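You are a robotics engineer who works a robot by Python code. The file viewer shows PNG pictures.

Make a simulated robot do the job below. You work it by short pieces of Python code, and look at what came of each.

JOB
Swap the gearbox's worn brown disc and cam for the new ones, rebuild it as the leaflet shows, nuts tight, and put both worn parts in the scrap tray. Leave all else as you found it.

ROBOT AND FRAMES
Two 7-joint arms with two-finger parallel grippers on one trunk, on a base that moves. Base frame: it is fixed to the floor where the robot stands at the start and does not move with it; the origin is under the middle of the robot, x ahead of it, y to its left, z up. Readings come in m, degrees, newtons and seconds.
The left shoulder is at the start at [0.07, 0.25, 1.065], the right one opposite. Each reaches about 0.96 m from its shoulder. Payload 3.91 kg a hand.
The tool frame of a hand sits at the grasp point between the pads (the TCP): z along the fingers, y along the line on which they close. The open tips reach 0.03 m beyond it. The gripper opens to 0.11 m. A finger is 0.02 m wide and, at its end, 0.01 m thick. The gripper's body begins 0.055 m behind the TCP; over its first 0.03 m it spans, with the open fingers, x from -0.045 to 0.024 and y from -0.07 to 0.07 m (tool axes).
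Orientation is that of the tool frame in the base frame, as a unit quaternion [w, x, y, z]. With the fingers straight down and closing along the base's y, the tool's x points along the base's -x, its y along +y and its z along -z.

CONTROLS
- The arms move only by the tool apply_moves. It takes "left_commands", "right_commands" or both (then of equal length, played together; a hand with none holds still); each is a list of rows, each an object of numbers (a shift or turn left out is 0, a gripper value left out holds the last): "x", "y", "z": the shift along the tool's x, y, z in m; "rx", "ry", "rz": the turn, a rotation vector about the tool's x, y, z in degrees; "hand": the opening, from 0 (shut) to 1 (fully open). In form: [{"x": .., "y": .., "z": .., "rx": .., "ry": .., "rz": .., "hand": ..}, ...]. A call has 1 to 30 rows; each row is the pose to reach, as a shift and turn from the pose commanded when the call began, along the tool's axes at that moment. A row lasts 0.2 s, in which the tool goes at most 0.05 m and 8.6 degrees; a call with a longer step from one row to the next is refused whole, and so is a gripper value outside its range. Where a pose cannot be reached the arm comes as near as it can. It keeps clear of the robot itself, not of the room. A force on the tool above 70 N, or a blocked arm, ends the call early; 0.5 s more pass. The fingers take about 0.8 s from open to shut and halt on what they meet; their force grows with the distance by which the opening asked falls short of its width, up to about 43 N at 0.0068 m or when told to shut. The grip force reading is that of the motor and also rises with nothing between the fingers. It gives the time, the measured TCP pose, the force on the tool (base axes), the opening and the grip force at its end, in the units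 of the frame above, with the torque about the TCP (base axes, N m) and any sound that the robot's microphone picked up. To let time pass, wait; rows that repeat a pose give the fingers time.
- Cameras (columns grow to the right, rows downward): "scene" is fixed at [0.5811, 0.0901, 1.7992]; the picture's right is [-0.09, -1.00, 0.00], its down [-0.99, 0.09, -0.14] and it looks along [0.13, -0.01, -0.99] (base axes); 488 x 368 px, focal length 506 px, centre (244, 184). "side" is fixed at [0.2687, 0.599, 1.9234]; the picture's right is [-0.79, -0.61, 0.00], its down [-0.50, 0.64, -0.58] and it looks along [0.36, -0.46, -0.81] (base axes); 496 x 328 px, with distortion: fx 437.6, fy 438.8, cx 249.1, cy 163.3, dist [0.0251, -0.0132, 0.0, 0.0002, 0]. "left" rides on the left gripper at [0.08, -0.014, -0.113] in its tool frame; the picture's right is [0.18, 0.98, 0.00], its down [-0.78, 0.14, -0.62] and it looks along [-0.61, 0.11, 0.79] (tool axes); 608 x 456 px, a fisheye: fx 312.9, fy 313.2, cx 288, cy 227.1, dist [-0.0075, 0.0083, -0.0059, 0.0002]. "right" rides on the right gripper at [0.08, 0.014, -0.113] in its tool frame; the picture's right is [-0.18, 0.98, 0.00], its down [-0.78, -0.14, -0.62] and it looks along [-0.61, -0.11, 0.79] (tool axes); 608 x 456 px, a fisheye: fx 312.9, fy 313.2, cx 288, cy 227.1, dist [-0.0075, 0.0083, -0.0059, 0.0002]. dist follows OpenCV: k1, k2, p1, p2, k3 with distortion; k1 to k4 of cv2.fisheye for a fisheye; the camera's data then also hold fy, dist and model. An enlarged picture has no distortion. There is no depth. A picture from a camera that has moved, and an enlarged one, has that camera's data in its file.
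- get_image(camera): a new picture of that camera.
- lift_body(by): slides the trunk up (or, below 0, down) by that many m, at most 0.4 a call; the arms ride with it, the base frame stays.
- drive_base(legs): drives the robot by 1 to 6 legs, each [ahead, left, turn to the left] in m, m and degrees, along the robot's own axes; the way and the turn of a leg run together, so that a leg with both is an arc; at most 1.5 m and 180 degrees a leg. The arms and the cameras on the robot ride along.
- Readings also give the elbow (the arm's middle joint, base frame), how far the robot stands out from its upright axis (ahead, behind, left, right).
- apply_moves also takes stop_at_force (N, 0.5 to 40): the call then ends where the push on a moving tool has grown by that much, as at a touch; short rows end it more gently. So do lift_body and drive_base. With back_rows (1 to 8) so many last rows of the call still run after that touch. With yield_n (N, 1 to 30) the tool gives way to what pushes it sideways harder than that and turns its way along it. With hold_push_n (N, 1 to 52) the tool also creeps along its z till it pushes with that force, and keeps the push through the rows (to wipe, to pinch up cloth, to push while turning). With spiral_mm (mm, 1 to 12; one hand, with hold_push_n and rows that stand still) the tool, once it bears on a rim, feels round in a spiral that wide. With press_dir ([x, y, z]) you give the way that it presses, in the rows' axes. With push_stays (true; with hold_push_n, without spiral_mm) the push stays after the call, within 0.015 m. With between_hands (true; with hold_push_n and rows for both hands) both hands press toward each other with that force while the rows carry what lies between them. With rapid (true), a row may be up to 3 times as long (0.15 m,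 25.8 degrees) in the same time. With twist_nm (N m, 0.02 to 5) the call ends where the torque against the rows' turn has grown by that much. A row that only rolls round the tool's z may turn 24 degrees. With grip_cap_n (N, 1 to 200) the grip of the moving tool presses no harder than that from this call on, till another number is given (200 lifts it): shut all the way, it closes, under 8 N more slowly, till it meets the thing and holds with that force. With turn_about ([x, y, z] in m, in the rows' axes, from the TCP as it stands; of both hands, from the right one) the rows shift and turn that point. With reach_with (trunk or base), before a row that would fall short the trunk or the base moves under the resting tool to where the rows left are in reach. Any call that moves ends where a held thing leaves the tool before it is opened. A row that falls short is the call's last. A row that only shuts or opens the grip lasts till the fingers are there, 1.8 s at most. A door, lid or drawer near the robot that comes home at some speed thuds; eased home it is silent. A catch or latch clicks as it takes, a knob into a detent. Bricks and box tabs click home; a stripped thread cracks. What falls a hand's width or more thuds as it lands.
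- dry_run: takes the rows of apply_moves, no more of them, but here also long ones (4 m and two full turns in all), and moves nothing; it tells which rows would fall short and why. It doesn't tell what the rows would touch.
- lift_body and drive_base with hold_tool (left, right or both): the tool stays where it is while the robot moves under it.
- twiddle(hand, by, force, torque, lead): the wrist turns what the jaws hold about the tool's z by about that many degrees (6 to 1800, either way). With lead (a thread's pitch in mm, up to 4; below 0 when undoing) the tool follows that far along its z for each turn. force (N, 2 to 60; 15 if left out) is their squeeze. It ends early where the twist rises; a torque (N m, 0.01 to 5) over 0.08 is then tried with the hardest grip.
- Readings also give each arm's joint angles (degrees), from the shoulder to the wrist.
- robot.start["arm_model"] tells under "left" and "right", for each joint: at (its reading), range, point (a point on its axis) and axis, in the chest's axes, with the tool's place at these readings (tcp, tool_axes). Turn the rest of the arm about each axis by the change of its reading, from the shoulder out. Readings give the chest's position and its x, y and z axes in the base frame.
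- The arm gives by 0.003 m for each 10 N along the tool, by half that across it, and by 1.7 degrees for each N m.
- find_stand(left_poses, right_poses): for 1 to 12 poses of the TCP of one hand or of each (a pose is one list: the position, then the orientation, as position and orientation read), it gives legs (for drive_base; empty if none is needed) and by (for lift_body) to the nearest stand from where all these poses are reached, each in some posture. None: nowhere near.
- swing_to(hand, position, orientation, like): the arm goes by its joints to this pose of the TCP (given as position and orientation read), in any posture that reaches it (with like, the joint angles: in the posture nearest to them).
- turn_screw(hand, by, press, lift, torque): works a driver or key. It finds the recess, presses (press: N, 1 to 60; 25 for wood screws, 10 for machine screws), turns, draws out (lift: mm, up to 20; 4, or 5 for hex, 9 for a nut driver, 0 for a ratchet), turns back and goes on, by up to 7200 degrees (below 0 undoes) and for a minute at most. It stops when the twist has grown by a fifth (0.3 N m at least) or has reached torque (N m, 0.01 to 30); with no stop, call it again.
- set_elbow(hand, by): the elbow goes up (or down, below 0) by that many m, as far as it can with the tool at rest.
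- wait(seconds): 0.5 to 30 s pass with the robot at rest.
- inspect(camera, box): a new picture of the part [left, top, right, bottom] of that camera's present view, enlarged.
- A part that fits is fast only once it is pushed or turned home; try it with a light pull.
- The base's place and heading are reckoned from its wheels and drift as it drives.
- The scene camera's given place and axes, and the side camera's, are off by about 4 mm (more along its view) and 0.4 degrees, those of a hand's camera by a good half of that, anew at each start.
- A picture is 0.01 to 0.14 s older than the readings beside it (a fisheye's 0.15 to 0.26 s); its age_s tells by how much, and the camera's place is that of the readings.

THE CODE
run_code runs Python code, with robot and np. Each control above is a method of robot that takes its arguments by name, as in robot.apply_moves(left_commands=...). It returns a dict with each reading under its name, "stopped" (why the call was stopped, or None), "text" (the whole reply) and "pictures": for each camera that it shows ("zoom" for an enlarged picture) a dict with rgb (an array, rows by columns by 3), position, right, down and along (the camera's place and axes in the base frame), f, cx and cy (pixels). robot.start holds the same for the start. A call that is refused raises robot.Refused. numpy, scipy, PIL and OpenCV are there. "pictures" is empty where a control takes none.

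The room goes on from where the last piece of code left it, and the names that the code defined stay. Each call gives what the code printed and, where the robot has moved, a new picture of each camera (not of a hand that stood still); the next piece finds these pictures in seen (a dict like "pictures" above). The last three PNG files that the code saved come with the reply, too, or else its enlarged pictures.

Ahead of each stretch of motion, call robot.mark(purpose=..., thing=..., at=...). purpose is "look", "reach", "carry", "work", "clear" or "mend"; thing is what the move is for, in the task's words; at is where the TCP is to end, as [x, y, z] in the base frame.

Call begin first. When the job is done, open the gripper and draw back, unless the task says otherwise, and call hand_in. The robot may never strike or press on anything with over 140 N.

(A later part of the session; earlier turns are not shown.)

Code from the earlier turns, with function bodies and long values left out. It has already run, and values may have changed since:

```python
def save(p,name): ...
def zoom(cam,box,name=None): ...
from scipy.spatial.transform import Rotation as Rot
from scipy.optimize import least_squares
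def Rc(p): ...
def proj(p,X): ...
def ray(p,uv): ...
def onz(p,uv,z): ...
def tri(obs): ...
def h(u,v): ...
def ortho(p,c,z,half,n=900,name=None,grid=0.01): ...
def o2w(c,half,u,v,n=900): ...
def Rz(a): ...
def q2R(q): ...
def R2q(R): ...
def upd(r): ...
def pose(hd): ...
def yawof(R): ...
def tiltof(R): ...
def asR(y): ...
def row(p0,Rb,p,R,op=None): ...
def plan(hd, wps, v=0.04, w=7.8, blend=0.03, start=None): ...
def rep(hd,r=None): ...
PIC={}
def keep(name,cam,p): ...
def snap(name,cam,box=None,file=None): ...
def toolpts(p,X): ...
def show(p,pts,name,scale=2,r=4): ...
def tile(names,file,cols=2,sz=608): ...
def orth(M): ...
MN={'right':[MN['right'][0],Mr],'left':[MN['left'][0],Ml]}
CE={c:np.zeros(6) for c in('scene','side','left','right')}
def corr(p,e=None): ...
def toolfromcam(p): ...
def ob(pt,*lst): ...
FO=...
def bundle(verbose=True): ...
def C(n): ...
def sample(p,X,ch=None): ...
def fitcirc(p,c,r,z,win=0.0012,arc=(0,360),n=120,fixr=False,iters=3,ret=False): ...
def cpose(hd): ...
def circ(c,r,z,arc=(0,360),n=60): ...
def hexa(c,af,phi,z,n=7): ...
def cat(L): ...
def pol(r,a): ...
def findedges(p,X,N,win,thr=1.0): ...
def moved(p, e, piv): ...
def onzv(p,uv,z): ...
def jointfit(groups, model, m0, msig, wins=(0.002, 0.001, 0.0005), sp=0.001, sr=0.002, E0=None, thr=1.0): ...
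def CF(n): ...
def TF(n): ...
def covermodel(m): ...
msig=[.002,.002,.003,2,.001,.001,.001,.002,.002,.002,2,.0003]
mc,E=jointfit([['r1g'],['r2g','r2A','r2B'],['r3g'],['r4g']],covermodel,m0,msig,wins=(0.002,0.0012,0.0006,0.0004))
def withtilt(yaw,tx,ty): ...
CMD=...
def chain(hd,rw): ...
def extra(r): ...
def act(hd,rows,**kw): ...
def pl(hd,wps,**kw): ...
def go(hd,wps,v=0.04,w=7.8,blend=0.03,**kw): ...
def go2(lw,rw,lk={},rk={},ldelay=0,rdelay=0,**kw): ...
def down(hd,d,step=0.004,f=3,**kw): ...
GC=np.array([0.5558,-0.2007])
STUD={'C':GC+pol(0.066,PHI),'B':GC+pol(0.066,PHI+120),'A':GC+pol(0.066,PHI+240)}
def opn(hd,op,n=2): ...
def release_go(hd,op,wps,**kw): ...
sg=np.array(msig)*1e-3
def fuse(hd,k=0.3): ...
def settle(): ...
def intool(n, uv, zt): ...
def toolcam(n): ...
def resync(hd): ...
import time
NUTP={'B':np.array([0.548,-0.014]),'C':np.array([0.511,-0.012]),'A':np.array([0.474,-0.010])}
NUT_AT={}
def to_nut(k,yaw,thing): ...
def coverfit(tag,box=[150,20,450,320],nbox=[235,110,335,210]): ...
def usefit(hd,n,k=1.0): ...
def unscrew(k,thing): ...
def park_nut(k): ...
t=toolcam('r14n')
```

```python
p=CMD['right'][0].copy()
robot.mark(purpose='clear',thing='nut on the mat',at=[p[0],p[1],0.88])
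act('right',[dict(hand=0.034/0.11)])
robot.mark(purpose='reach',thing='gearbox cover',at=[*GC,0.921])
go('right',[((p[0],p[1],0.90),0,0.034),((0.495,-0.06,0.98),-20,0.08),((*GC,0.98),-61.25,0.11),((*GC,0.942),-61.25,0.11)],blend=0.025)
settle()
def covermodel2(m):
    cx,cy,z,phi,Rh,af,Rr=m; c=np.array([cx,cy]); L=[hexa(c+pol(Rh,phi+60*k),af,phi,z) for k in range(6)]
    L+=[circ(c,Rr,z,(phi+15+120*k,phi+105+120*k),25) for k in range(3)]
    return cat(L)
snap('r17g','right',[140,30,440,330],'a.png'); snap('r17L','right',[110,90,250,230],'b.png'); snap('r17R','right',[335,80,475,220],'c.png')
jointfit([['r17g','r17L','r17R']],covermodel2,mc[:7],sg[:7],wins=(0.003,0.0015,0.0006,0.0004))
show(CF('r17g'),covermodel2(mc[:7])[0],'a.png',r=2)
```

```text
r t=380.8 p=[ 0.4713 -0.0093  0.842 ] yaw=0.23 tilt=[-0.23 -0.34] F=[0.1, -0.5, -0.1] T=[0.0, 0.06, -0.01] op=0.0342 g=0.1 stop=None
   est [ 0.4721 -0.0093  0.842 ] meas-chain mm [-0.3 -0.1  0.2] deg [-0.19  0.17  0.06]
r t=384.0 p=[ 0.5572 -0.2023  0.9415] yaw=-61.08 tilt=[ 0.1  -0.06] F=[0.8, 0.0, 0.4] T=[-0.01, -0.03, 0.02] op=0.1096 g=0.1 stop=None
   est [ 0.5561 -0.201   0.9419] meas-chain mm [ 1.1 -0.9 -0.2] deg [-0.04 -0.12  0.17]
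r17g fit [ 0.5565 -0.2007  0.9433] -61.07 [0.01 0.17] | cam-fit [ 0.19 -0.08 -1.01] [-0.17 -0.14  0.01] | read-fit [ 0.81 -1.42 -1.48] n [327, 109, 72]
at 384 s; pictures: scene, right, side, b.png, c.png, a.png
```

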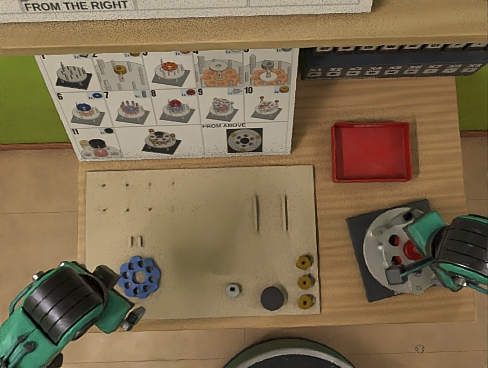

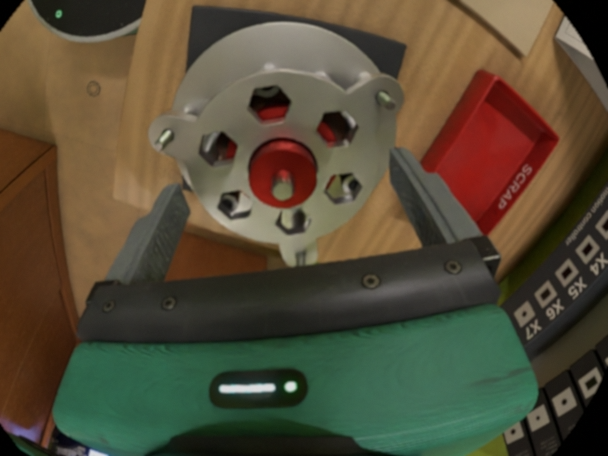

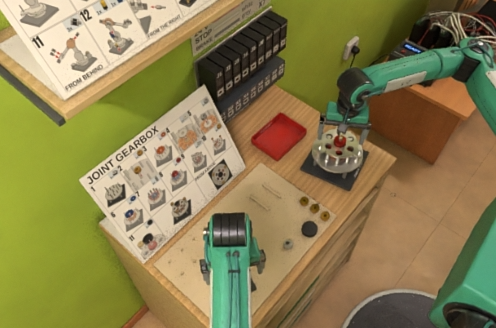

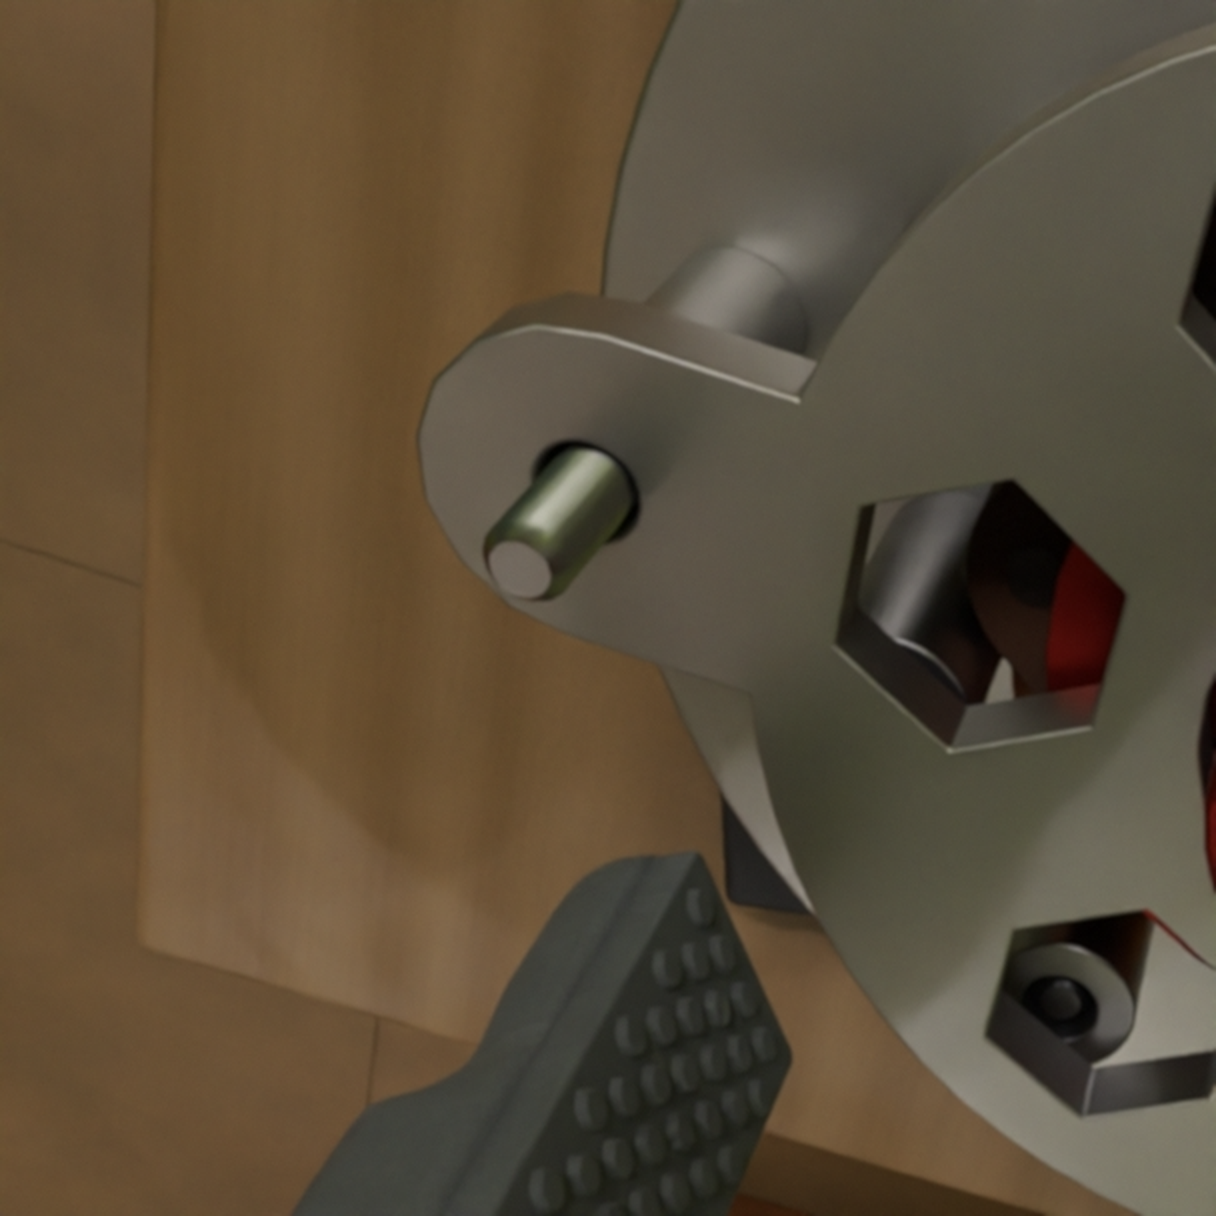

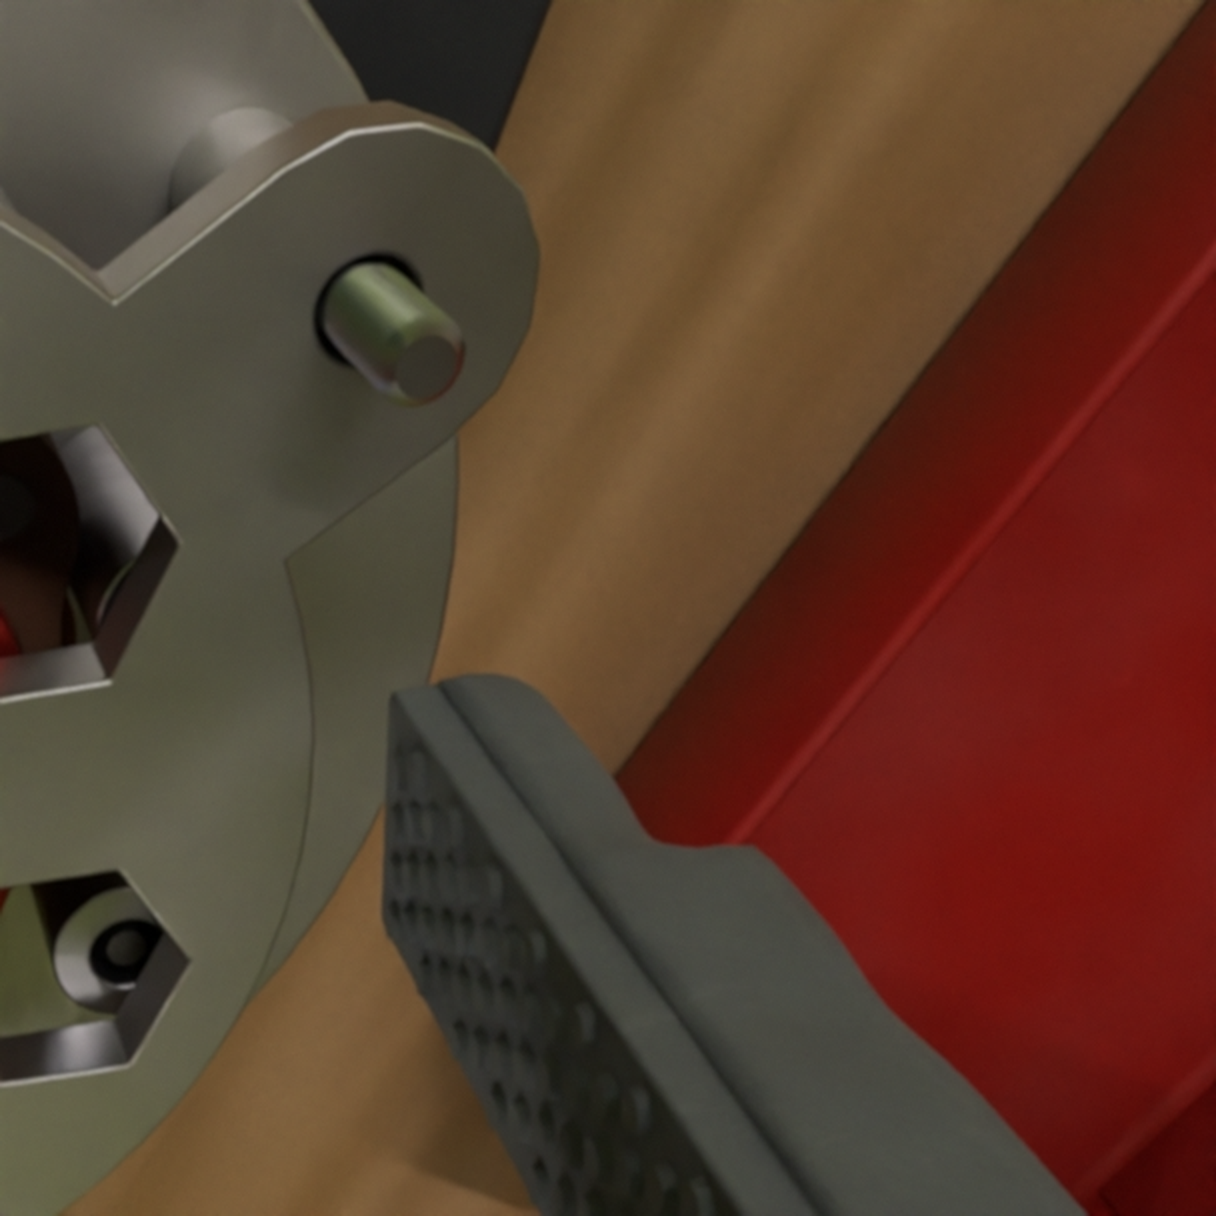

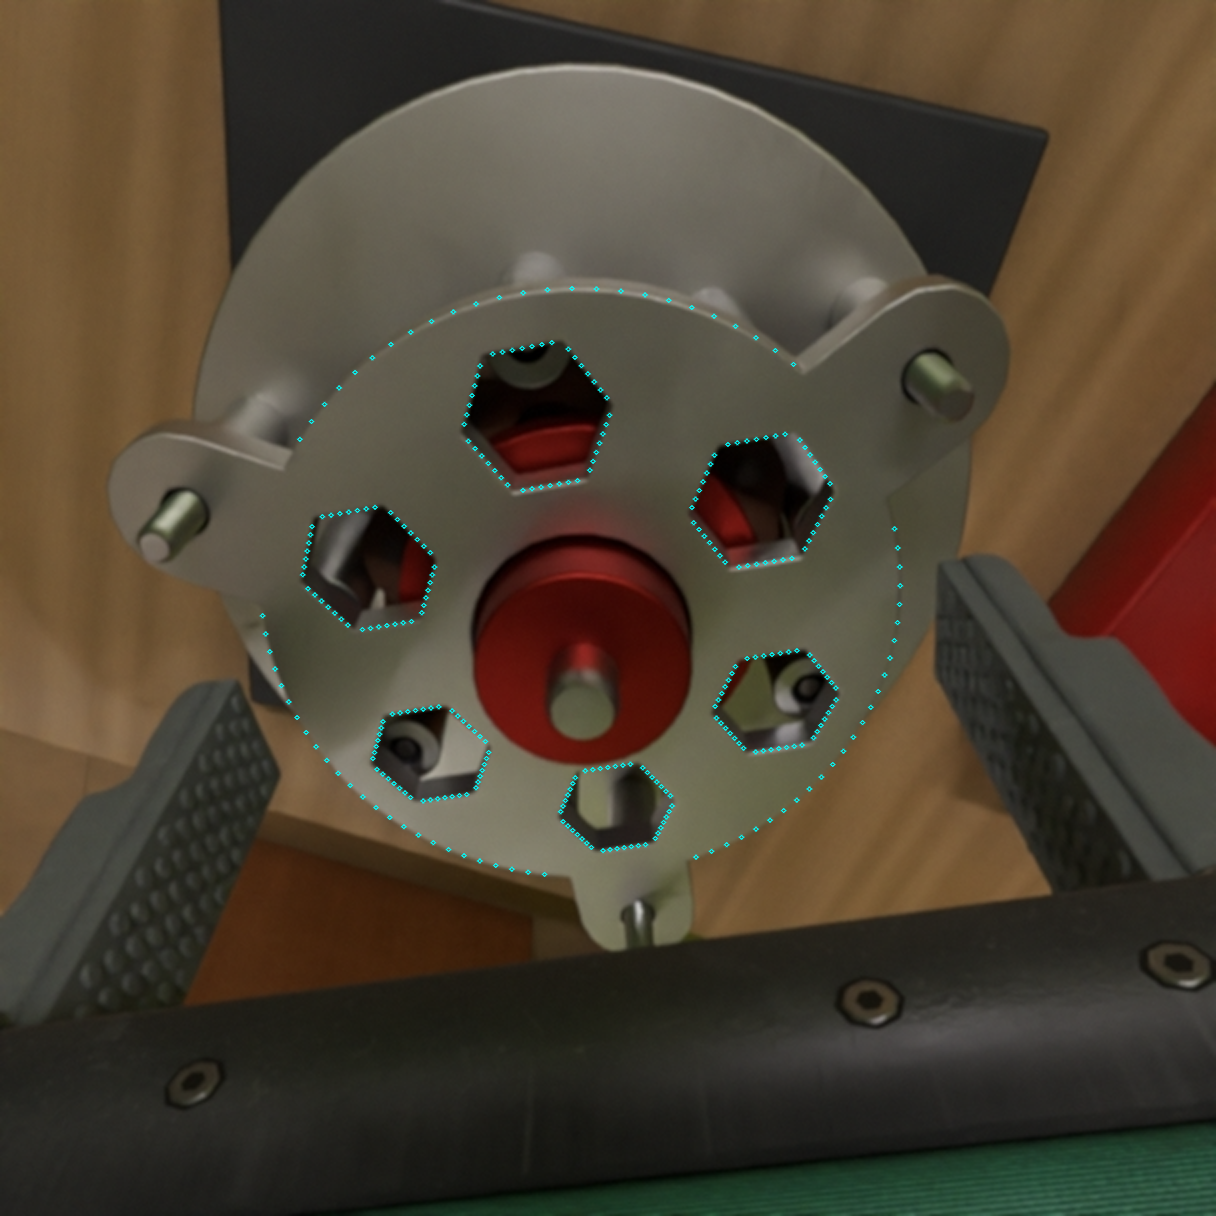

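```python
def mount(hd):
    seen_=set();P=[];RR=[]
    for n,c in PIC.items():
        if c['cam']==hd:
            key=tuple(np.round(c['position'],4))
            if key in seen_: continue
            seen_.add(key); P.append(c['tR'].T@(c['position']-c['tp'])); RR.append(Rc(c)@c['tR'])
    P=np.array(P); print(hd,len(P),P.mean(0),P.std(0)); return P.mean(0),orth(np.mean(RR,0))
mr=mount('right'); print(mr[1],MN['right'][1])
for n,r_,z in[('r10n',0.0126,-0.0205),('r13n',0.0126,-0.0235),('r15n',0.0126,-0.0195),('r4g',0.0216,-0.016)]:
    t=toolcam(n); print(n,fitcirc(t,(0,0),r_,z,win=0.002,arc=[(-60,60),(120,240)]) if n=='r4g' else fitcirc(t,onz(t,h(*{'r10n':(598,727),'r13n':(597,697),'r15n':(601,746)}[n]),z),0.0034,z,win=0.0006))
def gfit(hd,groups,model,m0,msig,extra=None,wins=(0.001,0.0005),sp=0.0006,sr=0.0016):
    nm=len(m0); m0=np.array(m0,float); G=len(groups)
    piv=[toolfromcam(PIC[g[0]])[0] for g in groups]
    pri=[np.r_[(PIC[g[0]]['tp']-piv[i])/2,Rot.from_matrix(PIC[g[0]]['tR']@toolfromcam(PIC[g[0]])[1].T).as_rotvec()/2] for i,g in enumerate(groups)]
    x=np.r_[m0,CE[hd],0.0005,0,-0.0004,np.concatenate([PIC[g[0]].get('E',np.zeros(6)) for g in groups])]
    un=lambda x:(x[:nm],x[nm:nm+6],x[nm+6:nm+9],x[nm+9:].reshape(-1,6))
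    fo=[f for f in FO if PIC[f[0]]['cam']==hd]
    for win in wins:
        m,ce,pd,E=un(x); X,N=model(m)
        ed=[[findedges(moved(corr(PIC[n],ce),E[i],piv[i]),X,N,win) for n in g] for i,g in enumerate(groups)]
        def res(x):
            m,ce,pd,E=un(x); X,N=model(m); r=[]
            for i,g in enumerate(groups):
                for n,(uv,ok) in zip(g,ed[i]):
                    v=((onzv(moved(corr(PIC[n],ce),E[i],piv[i]),uv[ok],X[ok,2])-X[ok])*N[ok]).sum(1)/(win/6)
                    r.append(np.sign(v)*np.sqrt(np.log1p(v*v))*0.6)
                r.append((E[i]-pri[i])/np.r_[[sp]*3,[sr]*3])
            for n,sx,sy,uv in fo:
                c=corr(PIC[n],ce); tp,tR=toolfromcam(PIC[n]); P=tp+tR@np.array([sx*(0.01+pd[2]),sy*(PIC[n]['op']/2+pd[0]),0.03+pd[1]])
                r.append(np.cross(P-c['position'],ray(c,uv)[0])/0.00015)
            r+=[(m-m0)/np.array(msig),ce[:3]/np.array([.0024,.0024,.004]),ce[3:]/0.0045,pd/np.array([.002,.0004,.0005])]
            return np.concatenate(r)
        x=least_squares(res,x,x_scale=np.r_[msig,np.full(9+6*G,1e-3)],max_nfev=15).x
    m,ce,pd,E=un(x); print('CE old',CE[hd][:3]*1e3,np.degrees(CE[hd][3:]),'new',ce[:3]*1e3,np.degrees(ce[3:]),'pad',pd*1e3)
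    for i,g in enumerate(groups): print(g[0],np.round((E[i]-pri[i])[:3]*1e3,2),np.round(np.degrees((E[i]-pri[i])[3:]),2))
    return m,ce,E,piv
grp=[['r7g3'],['r8g','r8n'],['r9g'],['r10g'],['r12g','r12n'],['r13g'],['r14g'],['r15g'],['r17g','r17L','r17R']]
for g_ in(['r9g'],['r10g'],['r15g']): jointfit([g_],covermodel2,mc[:7],sg[:7],wins=(0.003,0.0015,0.0006))
t0=time.time(); m2,ce,E,piv=gfit('right',grp,covermodel2,mc[:7],msig[:7]); print(m2,mc[:7],time.time()-t0)
```

```text
right 18 [ 0.0809  0.0145 -0.1138] [0.001  0.0009 0.0008]
[[-0.1775  0.9841  0.0004]
 [-0.7756 -0.1396 -0.6156]
 [-0.6058 -0.1096  0.788 ]] [[-0.1779  0.984  -0.0008]
 [-0.7752 -0.1406 -0.6158]
 [-0.6061 -0.109   0.7879]]
r10n (array([-0.0002, -0.0001]), 0.0033128362060848267, 0.013284314041292012)
r13n (array([-0.0001, -0.0002]), 0.0033224913820676413, 0.013845656276568639)
r15n (array([ 0.0004, -0.0001]), 0.003298292299422626, 0.02550648360946737)
r4g (array([-0.0005, -0.0003]), 0.021580742252351473, 0.074309536823974)
r9g fit [ 0.5894 -0.145   0.9394] 30.49 [-0.78 -0.59] | cam-fit [-0.52  0.4  -3.05] [ 0.13 -0.14 -0.07] | read-fit [ 0.31 -0.37 -2.98] n [325]
r10g fit [ 0.5898 -0.1447  0.946 ] 30.56 [-0.62 -0.54] | cam-fit [ 0.46  0.71 -2.33] [ 0.04 -0.06 -0.07] | read-fit [ 0.56 -0.75 -1.45] n [325]
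r15g fit [ 0.4894 -0.2004  0.9442] 40.76 [-0.45 -0.31] | cam-fit [-0.32 -0.25 -2.09] [ 0.08  0.09 -0.08] | read-fit [ 1.07 -0.21 -1.67] n [212]
CE old [ 0.6799 -1.2959  3.7957] [ 0.3798 -0.5257 -0.0867] new [ 1.3979 -0.7214  4.0285] [ 0.1627 -0.2747 -0.0644] pad [ 0.5272 -0.0609 -0.5112]
r7g3 [-0.3   0.08 -0.39] [-0.05  0.04  0.05]
r8g [ 0.8  -0.67  0.29] [-0.    0.04  0.11]
r9g [ 0.52 -0.59  1.12] [0.02 0.02 0.05]
r10g [-0.1  -0.53 -0.02] [0.05 0.01 0.04]
r12g [-0.76  0.41 -0.09] [ 0.01  0.08 -0.08]
r13g [-0.05  0.05 -0.07] [-0.   -0.03 -0.05]
r14g [-0.08  0.56 -0.49] [ 0.1   0.02 -0.05]
r15g [0.32 0.37 0.17] [ 0.02 -0.04  0.03]
r17g [-0.33  0.28 -0.46] [ 0.1  -0.07 -0.02]
[  0.5559  -0.2011   0.8998 -61.3826   0.0367   0.0197   0.0534] [  0.5558  -0.2009   0.9009 -61.2274   0.0369   0.0199   0.0537] 16.488730907440186
at 384 s; pictures: none, as the robot has not moved
```

```python
CE['right']=ce.copy(); mc7=m2.copy(); sg7=sg[:7]
for i,g_ in enumerate(grp):
    for n in g_: PIC[n]['E']=E[i]; PIC[n]['piv']=piv[i]
usefit('right','r17g'); print(TF('r17g')[0],tiltof(TF('r17g')[1]))
t=toolcam('r17g'); print(fitcirc(t,(0,0),0.0534,0.8998-TF('r17g')[0][2],win=0.0015,arc=[(50,110),(135,225),(250,330)]))
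def slide(hd,tgt,R=None,step=0.004,f=4,lead=0.5,**kw):
    # straight down to tgt; the sideways part is done in the first share `lead` of the way
    p,Rb=CMD[hd]; tgt=np.array(tgt,float); R=Rb if R is None else asR(R); n=max(2,int(np.ceil(abs(tgt[2]-p[2])/step))); rows=[]
    rv=Rot.from_matrix(R@Rb.T).as_rotvec()
    for i in range(1,n+1):
        a=min(1,i/n/lead); q=p+(tgt-p)*np.array([a,a,i/n]); rows.append(row(p,Rb,q,Rot.from_rotvec(rv*a).as_matrix()@Rb))
    return act(hd,rows,**({'stop_at_force':f} if f else {}),**kw)
slide('right',(0.5559,-0.2011,0.920),lead=0.35)
settle()
snap('r18g','right',[140,30,440,330],'a.png'); snap('r18L','right',[110,90,250,230],'b.png'); snap('r18R','right',[335,80,475,220],'c.png')
_=jointfit([['r18g','r18L','r18R']],covermodel2,mc7,sg7,wins=(0.002,0.001,0.0005))
```

```text
[ 0.5567 -0.2012  0.9416] [0.1925 0.0727]
(array([-0.0003, -0.001 ]), 0.05323900911980541, 0.07337097640550128)
r t=386.1 p=[ 0.5573 -0.202   0.9192] yaw=-61.08 tilt=[ 0.1  -0.06] F=[0.1, 0.0, 0.0] T=[-0.01, 0.03, -0.03] op=0.1096 g=0.1 stop=None
   est [ 0.5561 -0.2013  0.9198] meas-chain mm [ 0.6 -0.5 -0.6] deg [-0.05 -0.04  0.14]
r18g fit [ 0.5563 -0.2015  0.9199] -61.08 [0.18 0.04] | cam-fit [-0.62  0.3  -0.01] [-0.09  0.07  0.06] | read-fit [ 0.92 -0.56 -0.43] n [326, 94, 66]
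at 387 s; pictures: scene, right, side, a.png, b.png, c.png
```

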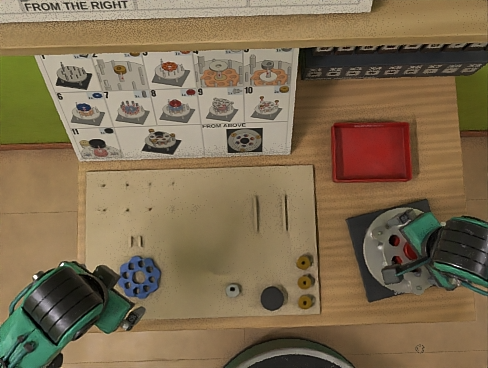

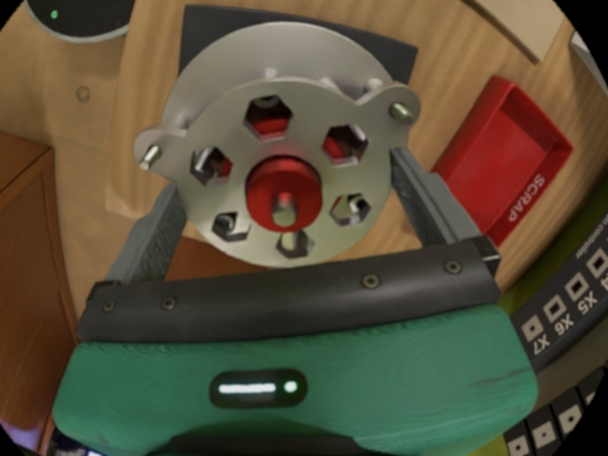

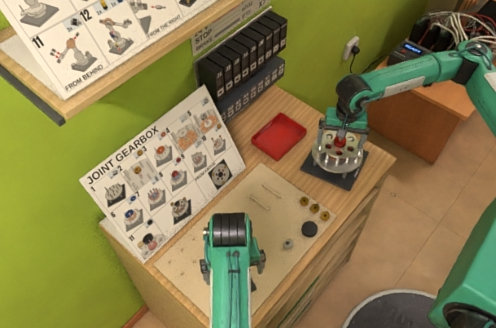

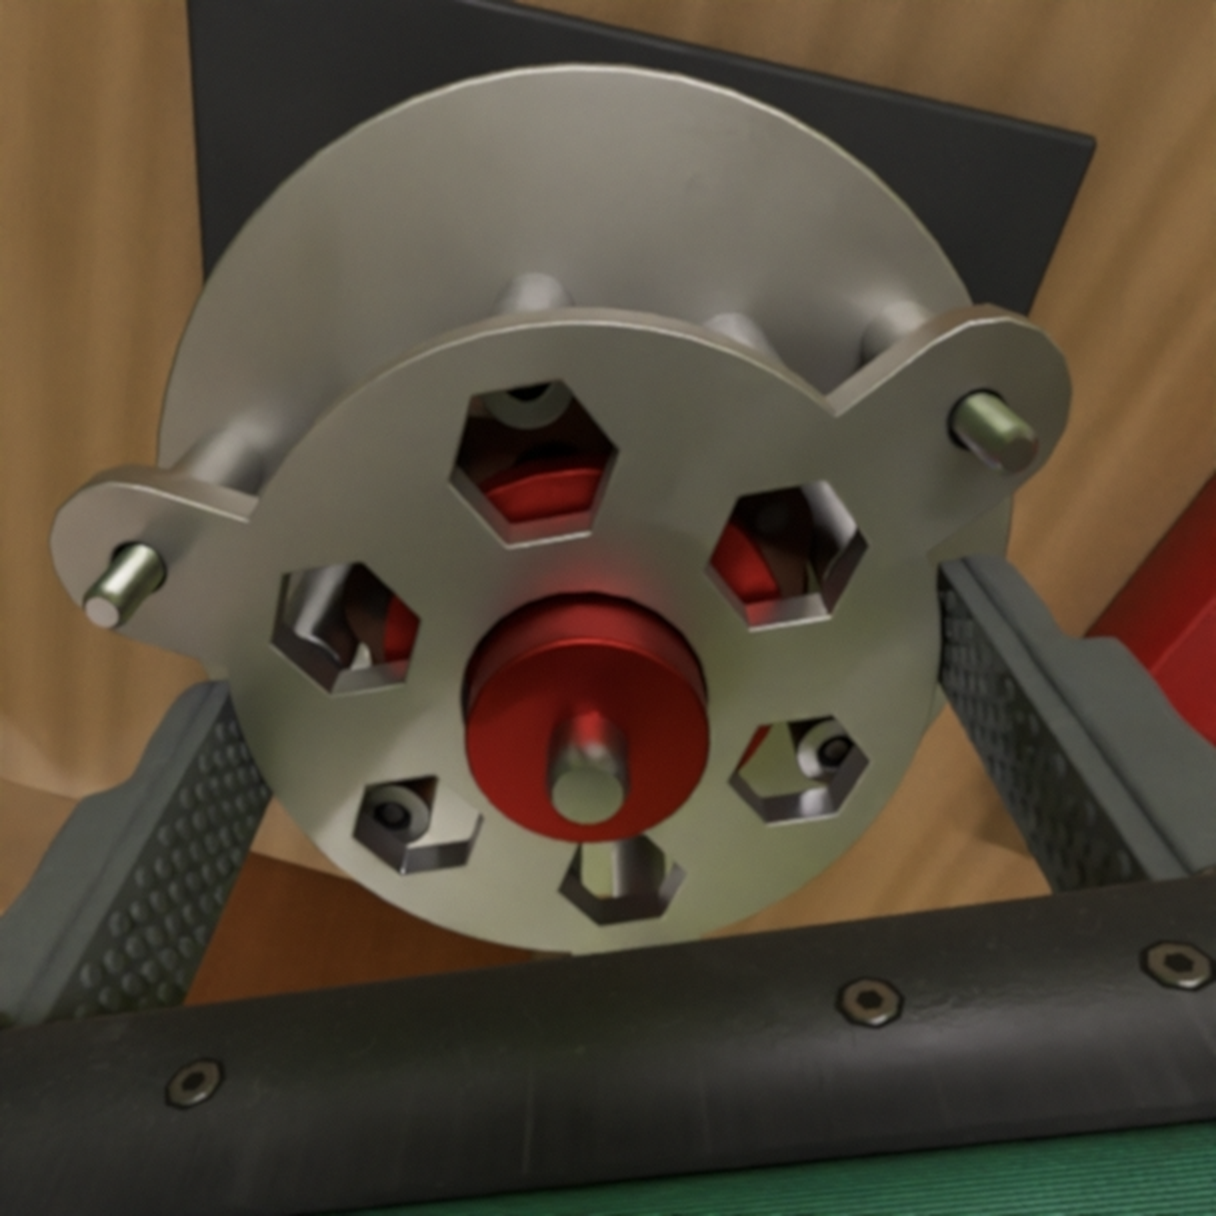

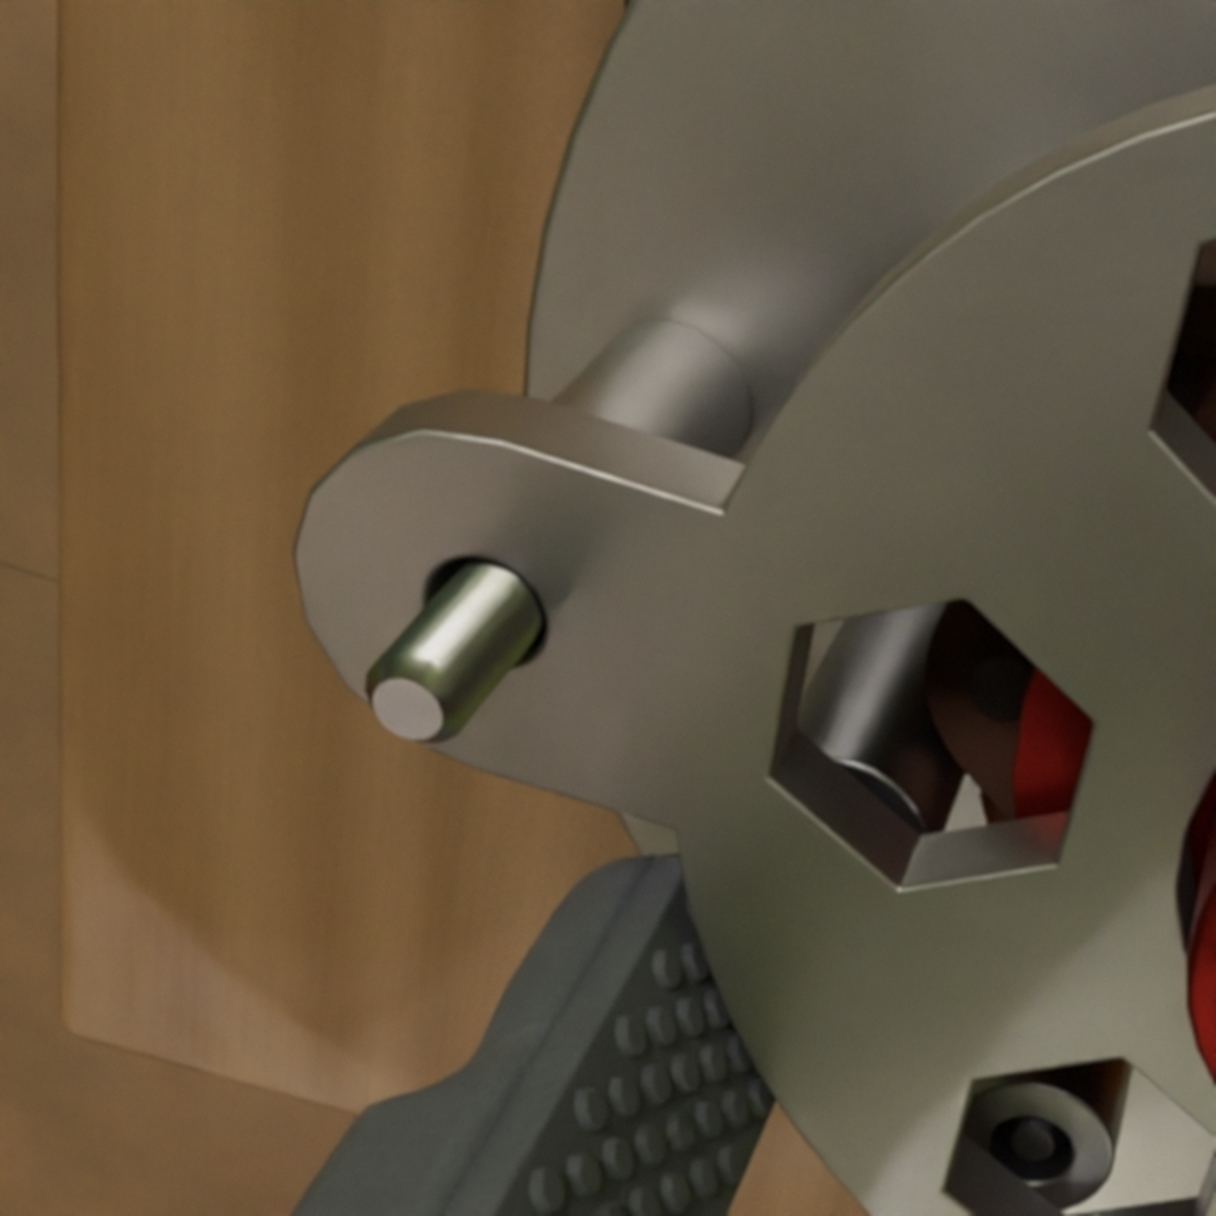

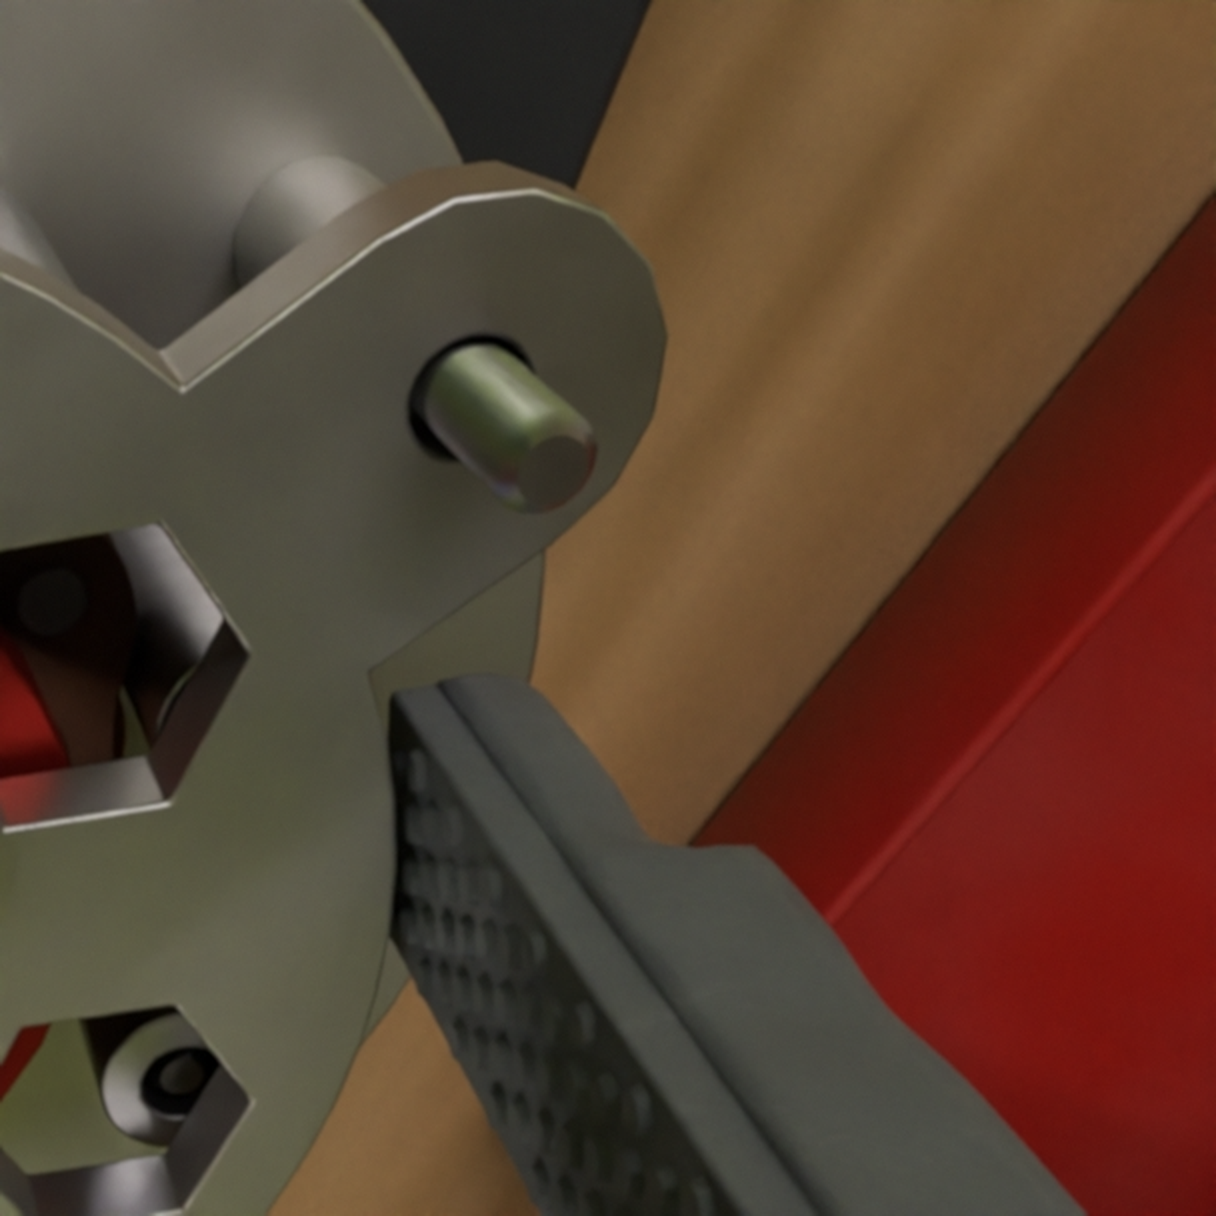

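```python
usefit('right','r18g')
act('right',[dict(hand=0.0)],grip_cap_n=28)
COV_GRIP=CMD['right'][0].copy()
robot.mark(purpose='carry',thing='gearbox cover to its rails',at=[0.646,0.039,0.845])
p=CMD['right'][0]
slide('right',p+[0,0,0.025],f=10,step=0.005)
settle()
snap('r19g','right',[140,30,440,330],'a.png'); snap('r19L','right',[110,90,250,230],'b.png'); snap('r19R','right',[335,80,475,220],'c.png');
```

```text
r t=388.3 p=[ 0.5557 -0.2019  0.9197] yaw=-61.08 tilt=[ 0.1  -0.06] F=[-0.7, -1.1, 0.4] T=[-0.07, 0.12, 0.03] op=0.1071 g=25.8 stop=None
   est [ 0.5559 -0.2016  0.9197] meas-chain mm [-1.1 -0.3 -0.7] deg [ 0.1  -0.02  0.07]
r t=389.8 p=[ 0.5547 -0.2     0.9456] yaw=-61.08 tilt=[0.17 0.3 ] F=[0.6, -0.6, -2.0] T=[0.03, 0.03, -0.01] op=0.1071 g=25.9 stop=None
   est [ 0.5556 -0.2013  0.9449] meas-chain mm [-1.1  1.   0.6] deg [ 0.24 -0.1   0.05]
at 390 s; pictures: scene, right, side, a.png, b.png, c.png
```

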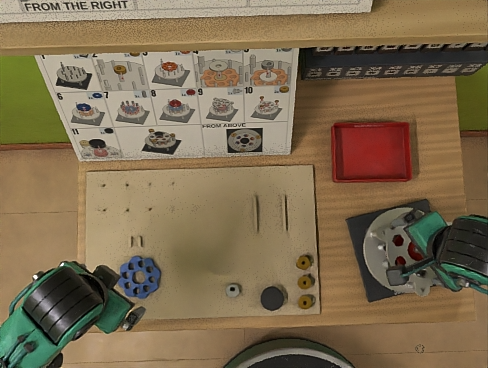

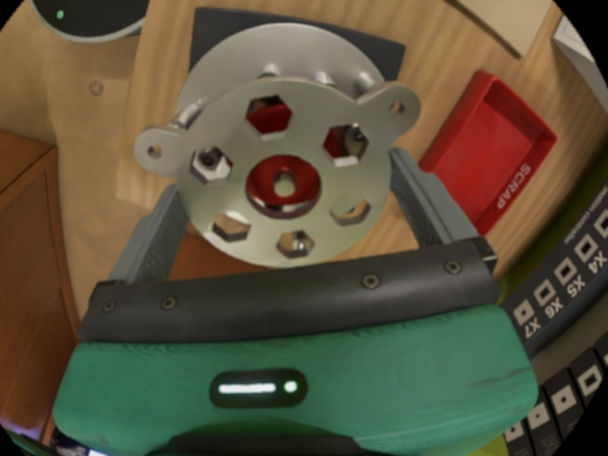

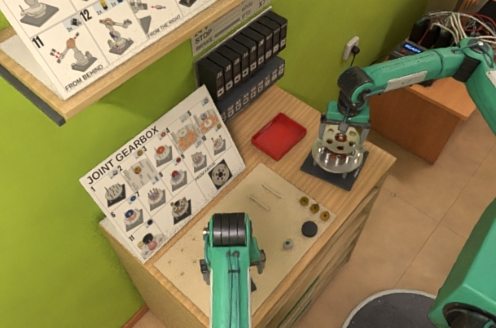

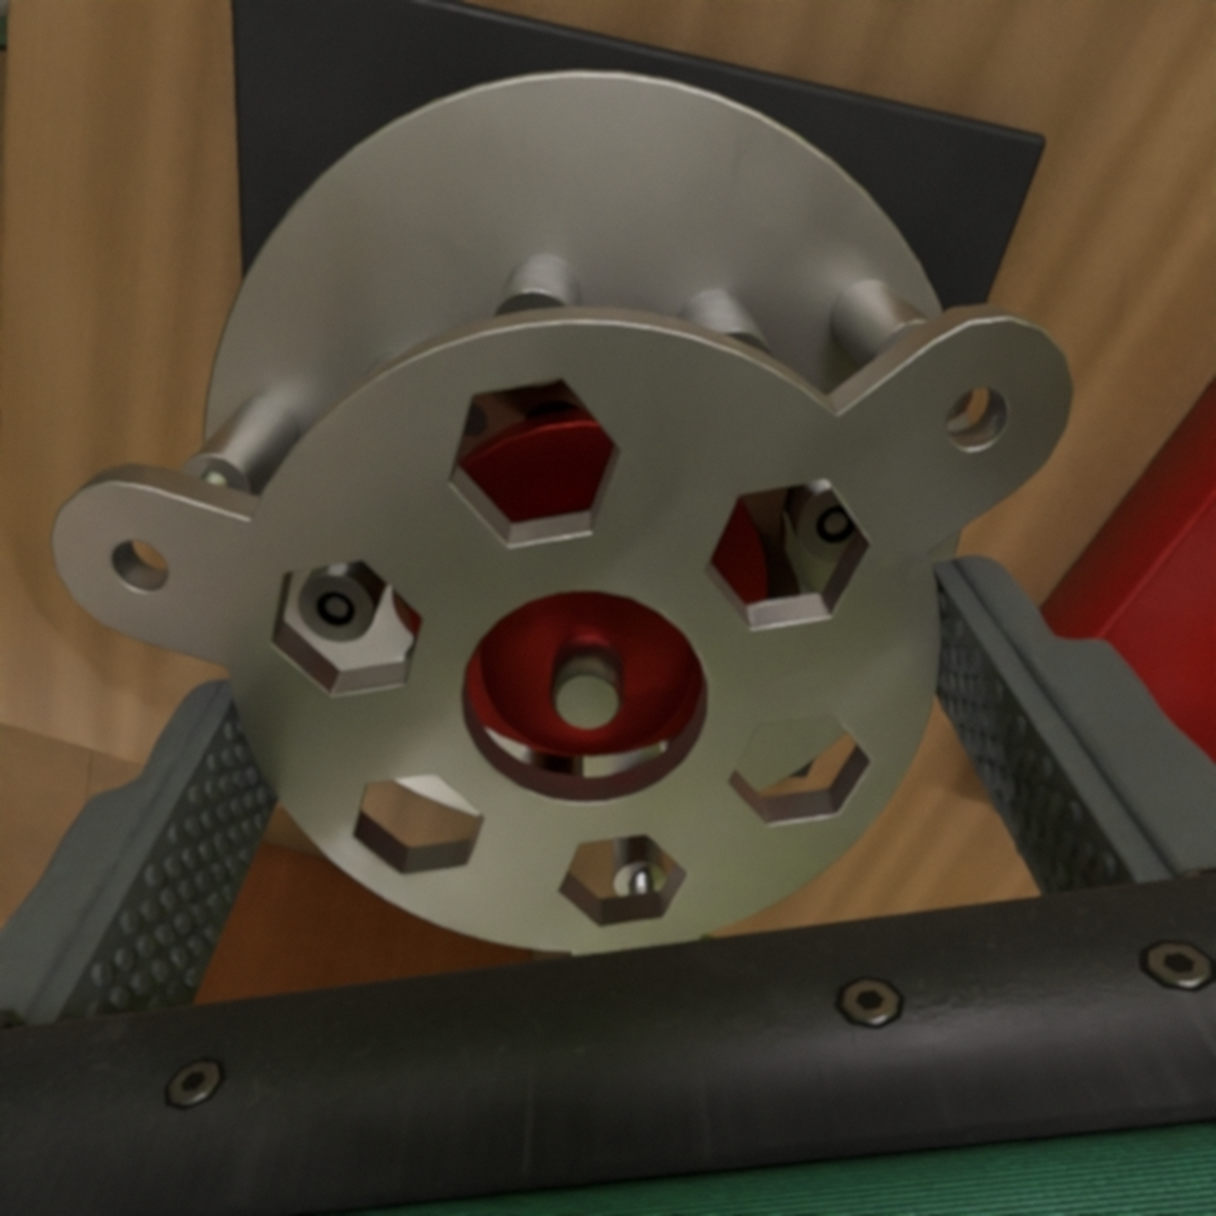

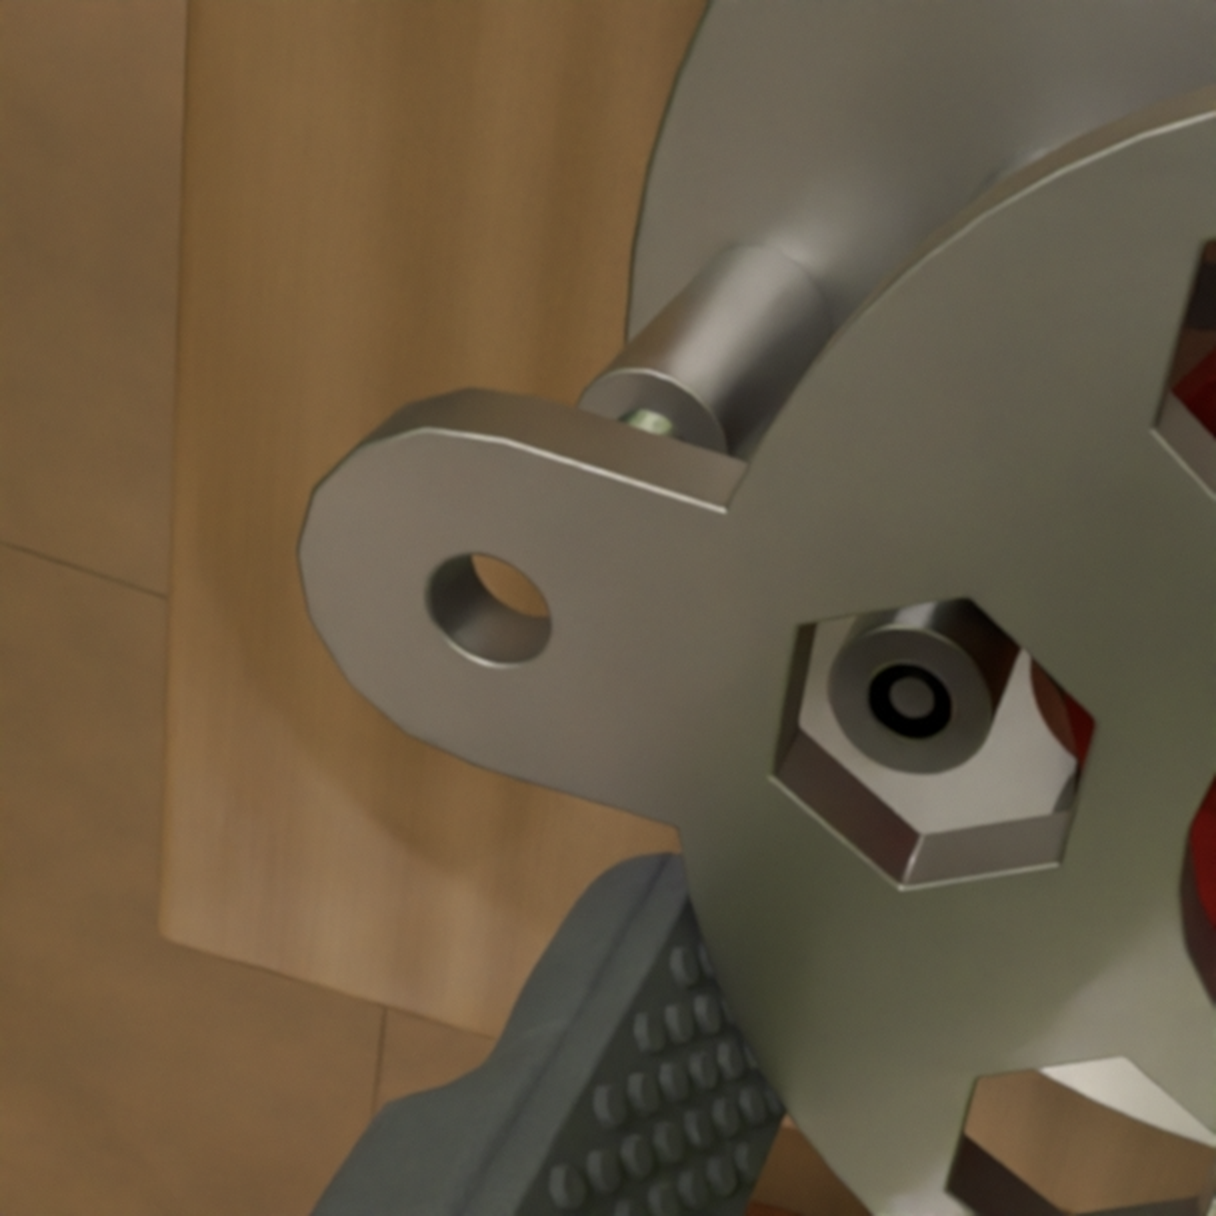

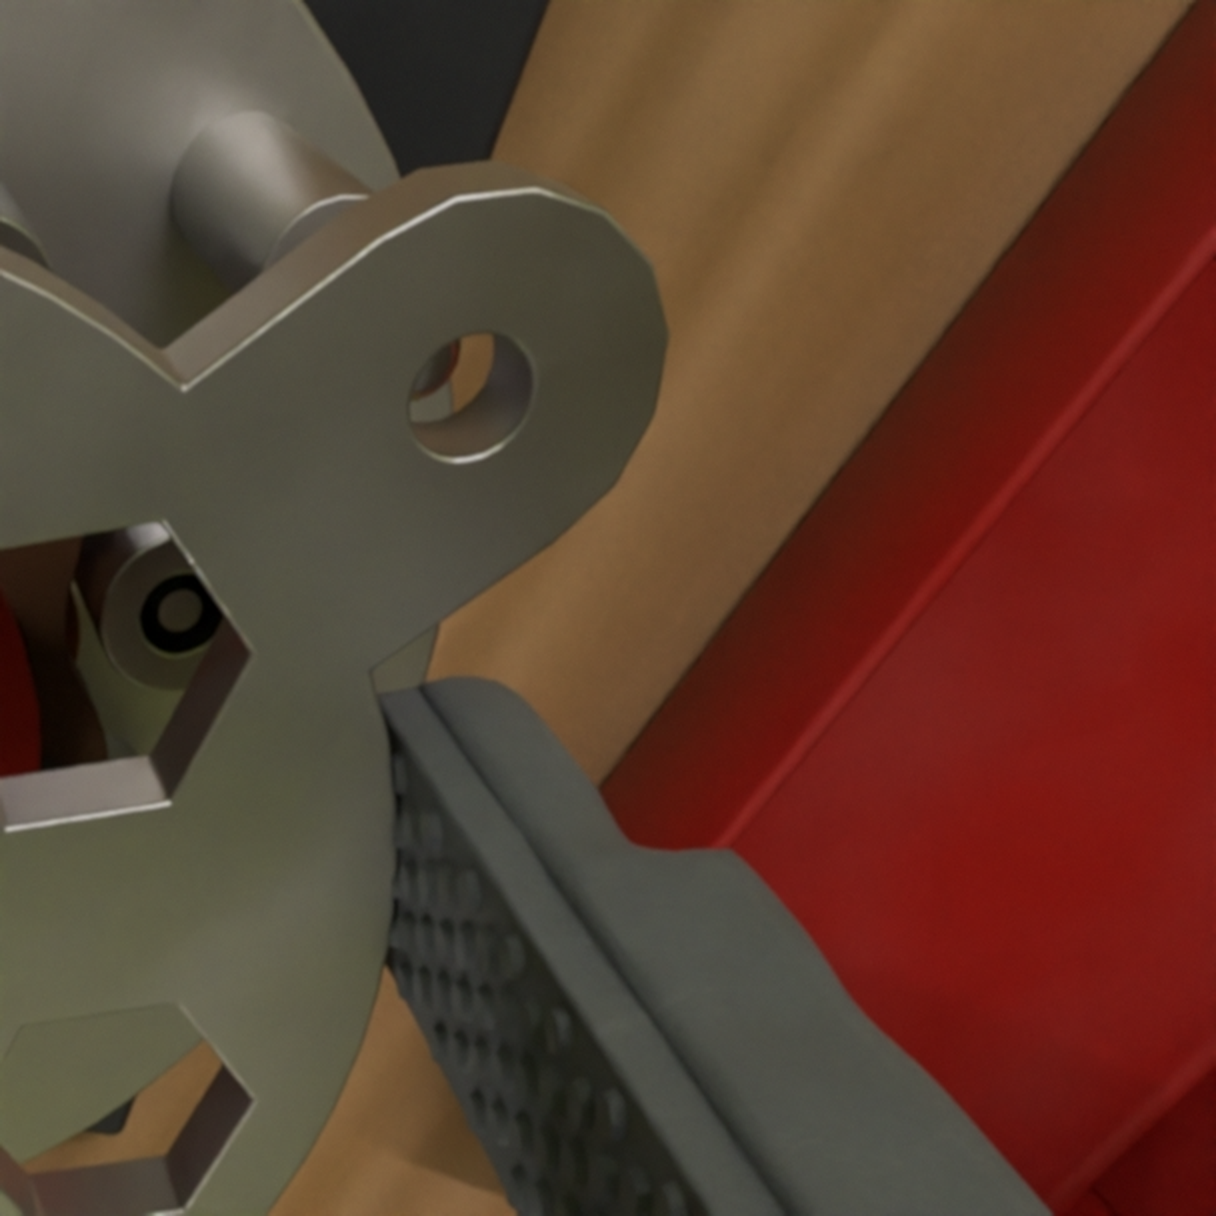

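```python
RAIL=np.array([0.6465,0.0395]); p=CMD['right'][0]
go('right',[((p[0],p[1],0.985),-61.1),((0.63,-0.01,0.98),-38),((*RAIL,0.92),-31.25),((*RAIL,0.856),-31.25)],blend=0.022)
settle()
snap('r20g','right',[140,30,440,330],'a.png'); snap('s20g','scene',[362,205,452,295],'b.png'); snap('d20','side',[230,140,330,225],'c.png');
```

```text
r t=393.7 p=[0.6481 0.0382 0.8558] yaw=-31.21 tilt=[-0.05  0.25] F=[0.8, -0.7, -1.7] T=[0.01, -0.03, -0.02] op=0.1071 g=25.3 stop=None
   est [0.6468 0.0394 0.8561] meas-chain mm [ 1.1 -0.2  0.5] deg [ 0.2   0.02 -0.01]
at 394 s; pictures: scene, right, side, a.png, b.png, c.png
```

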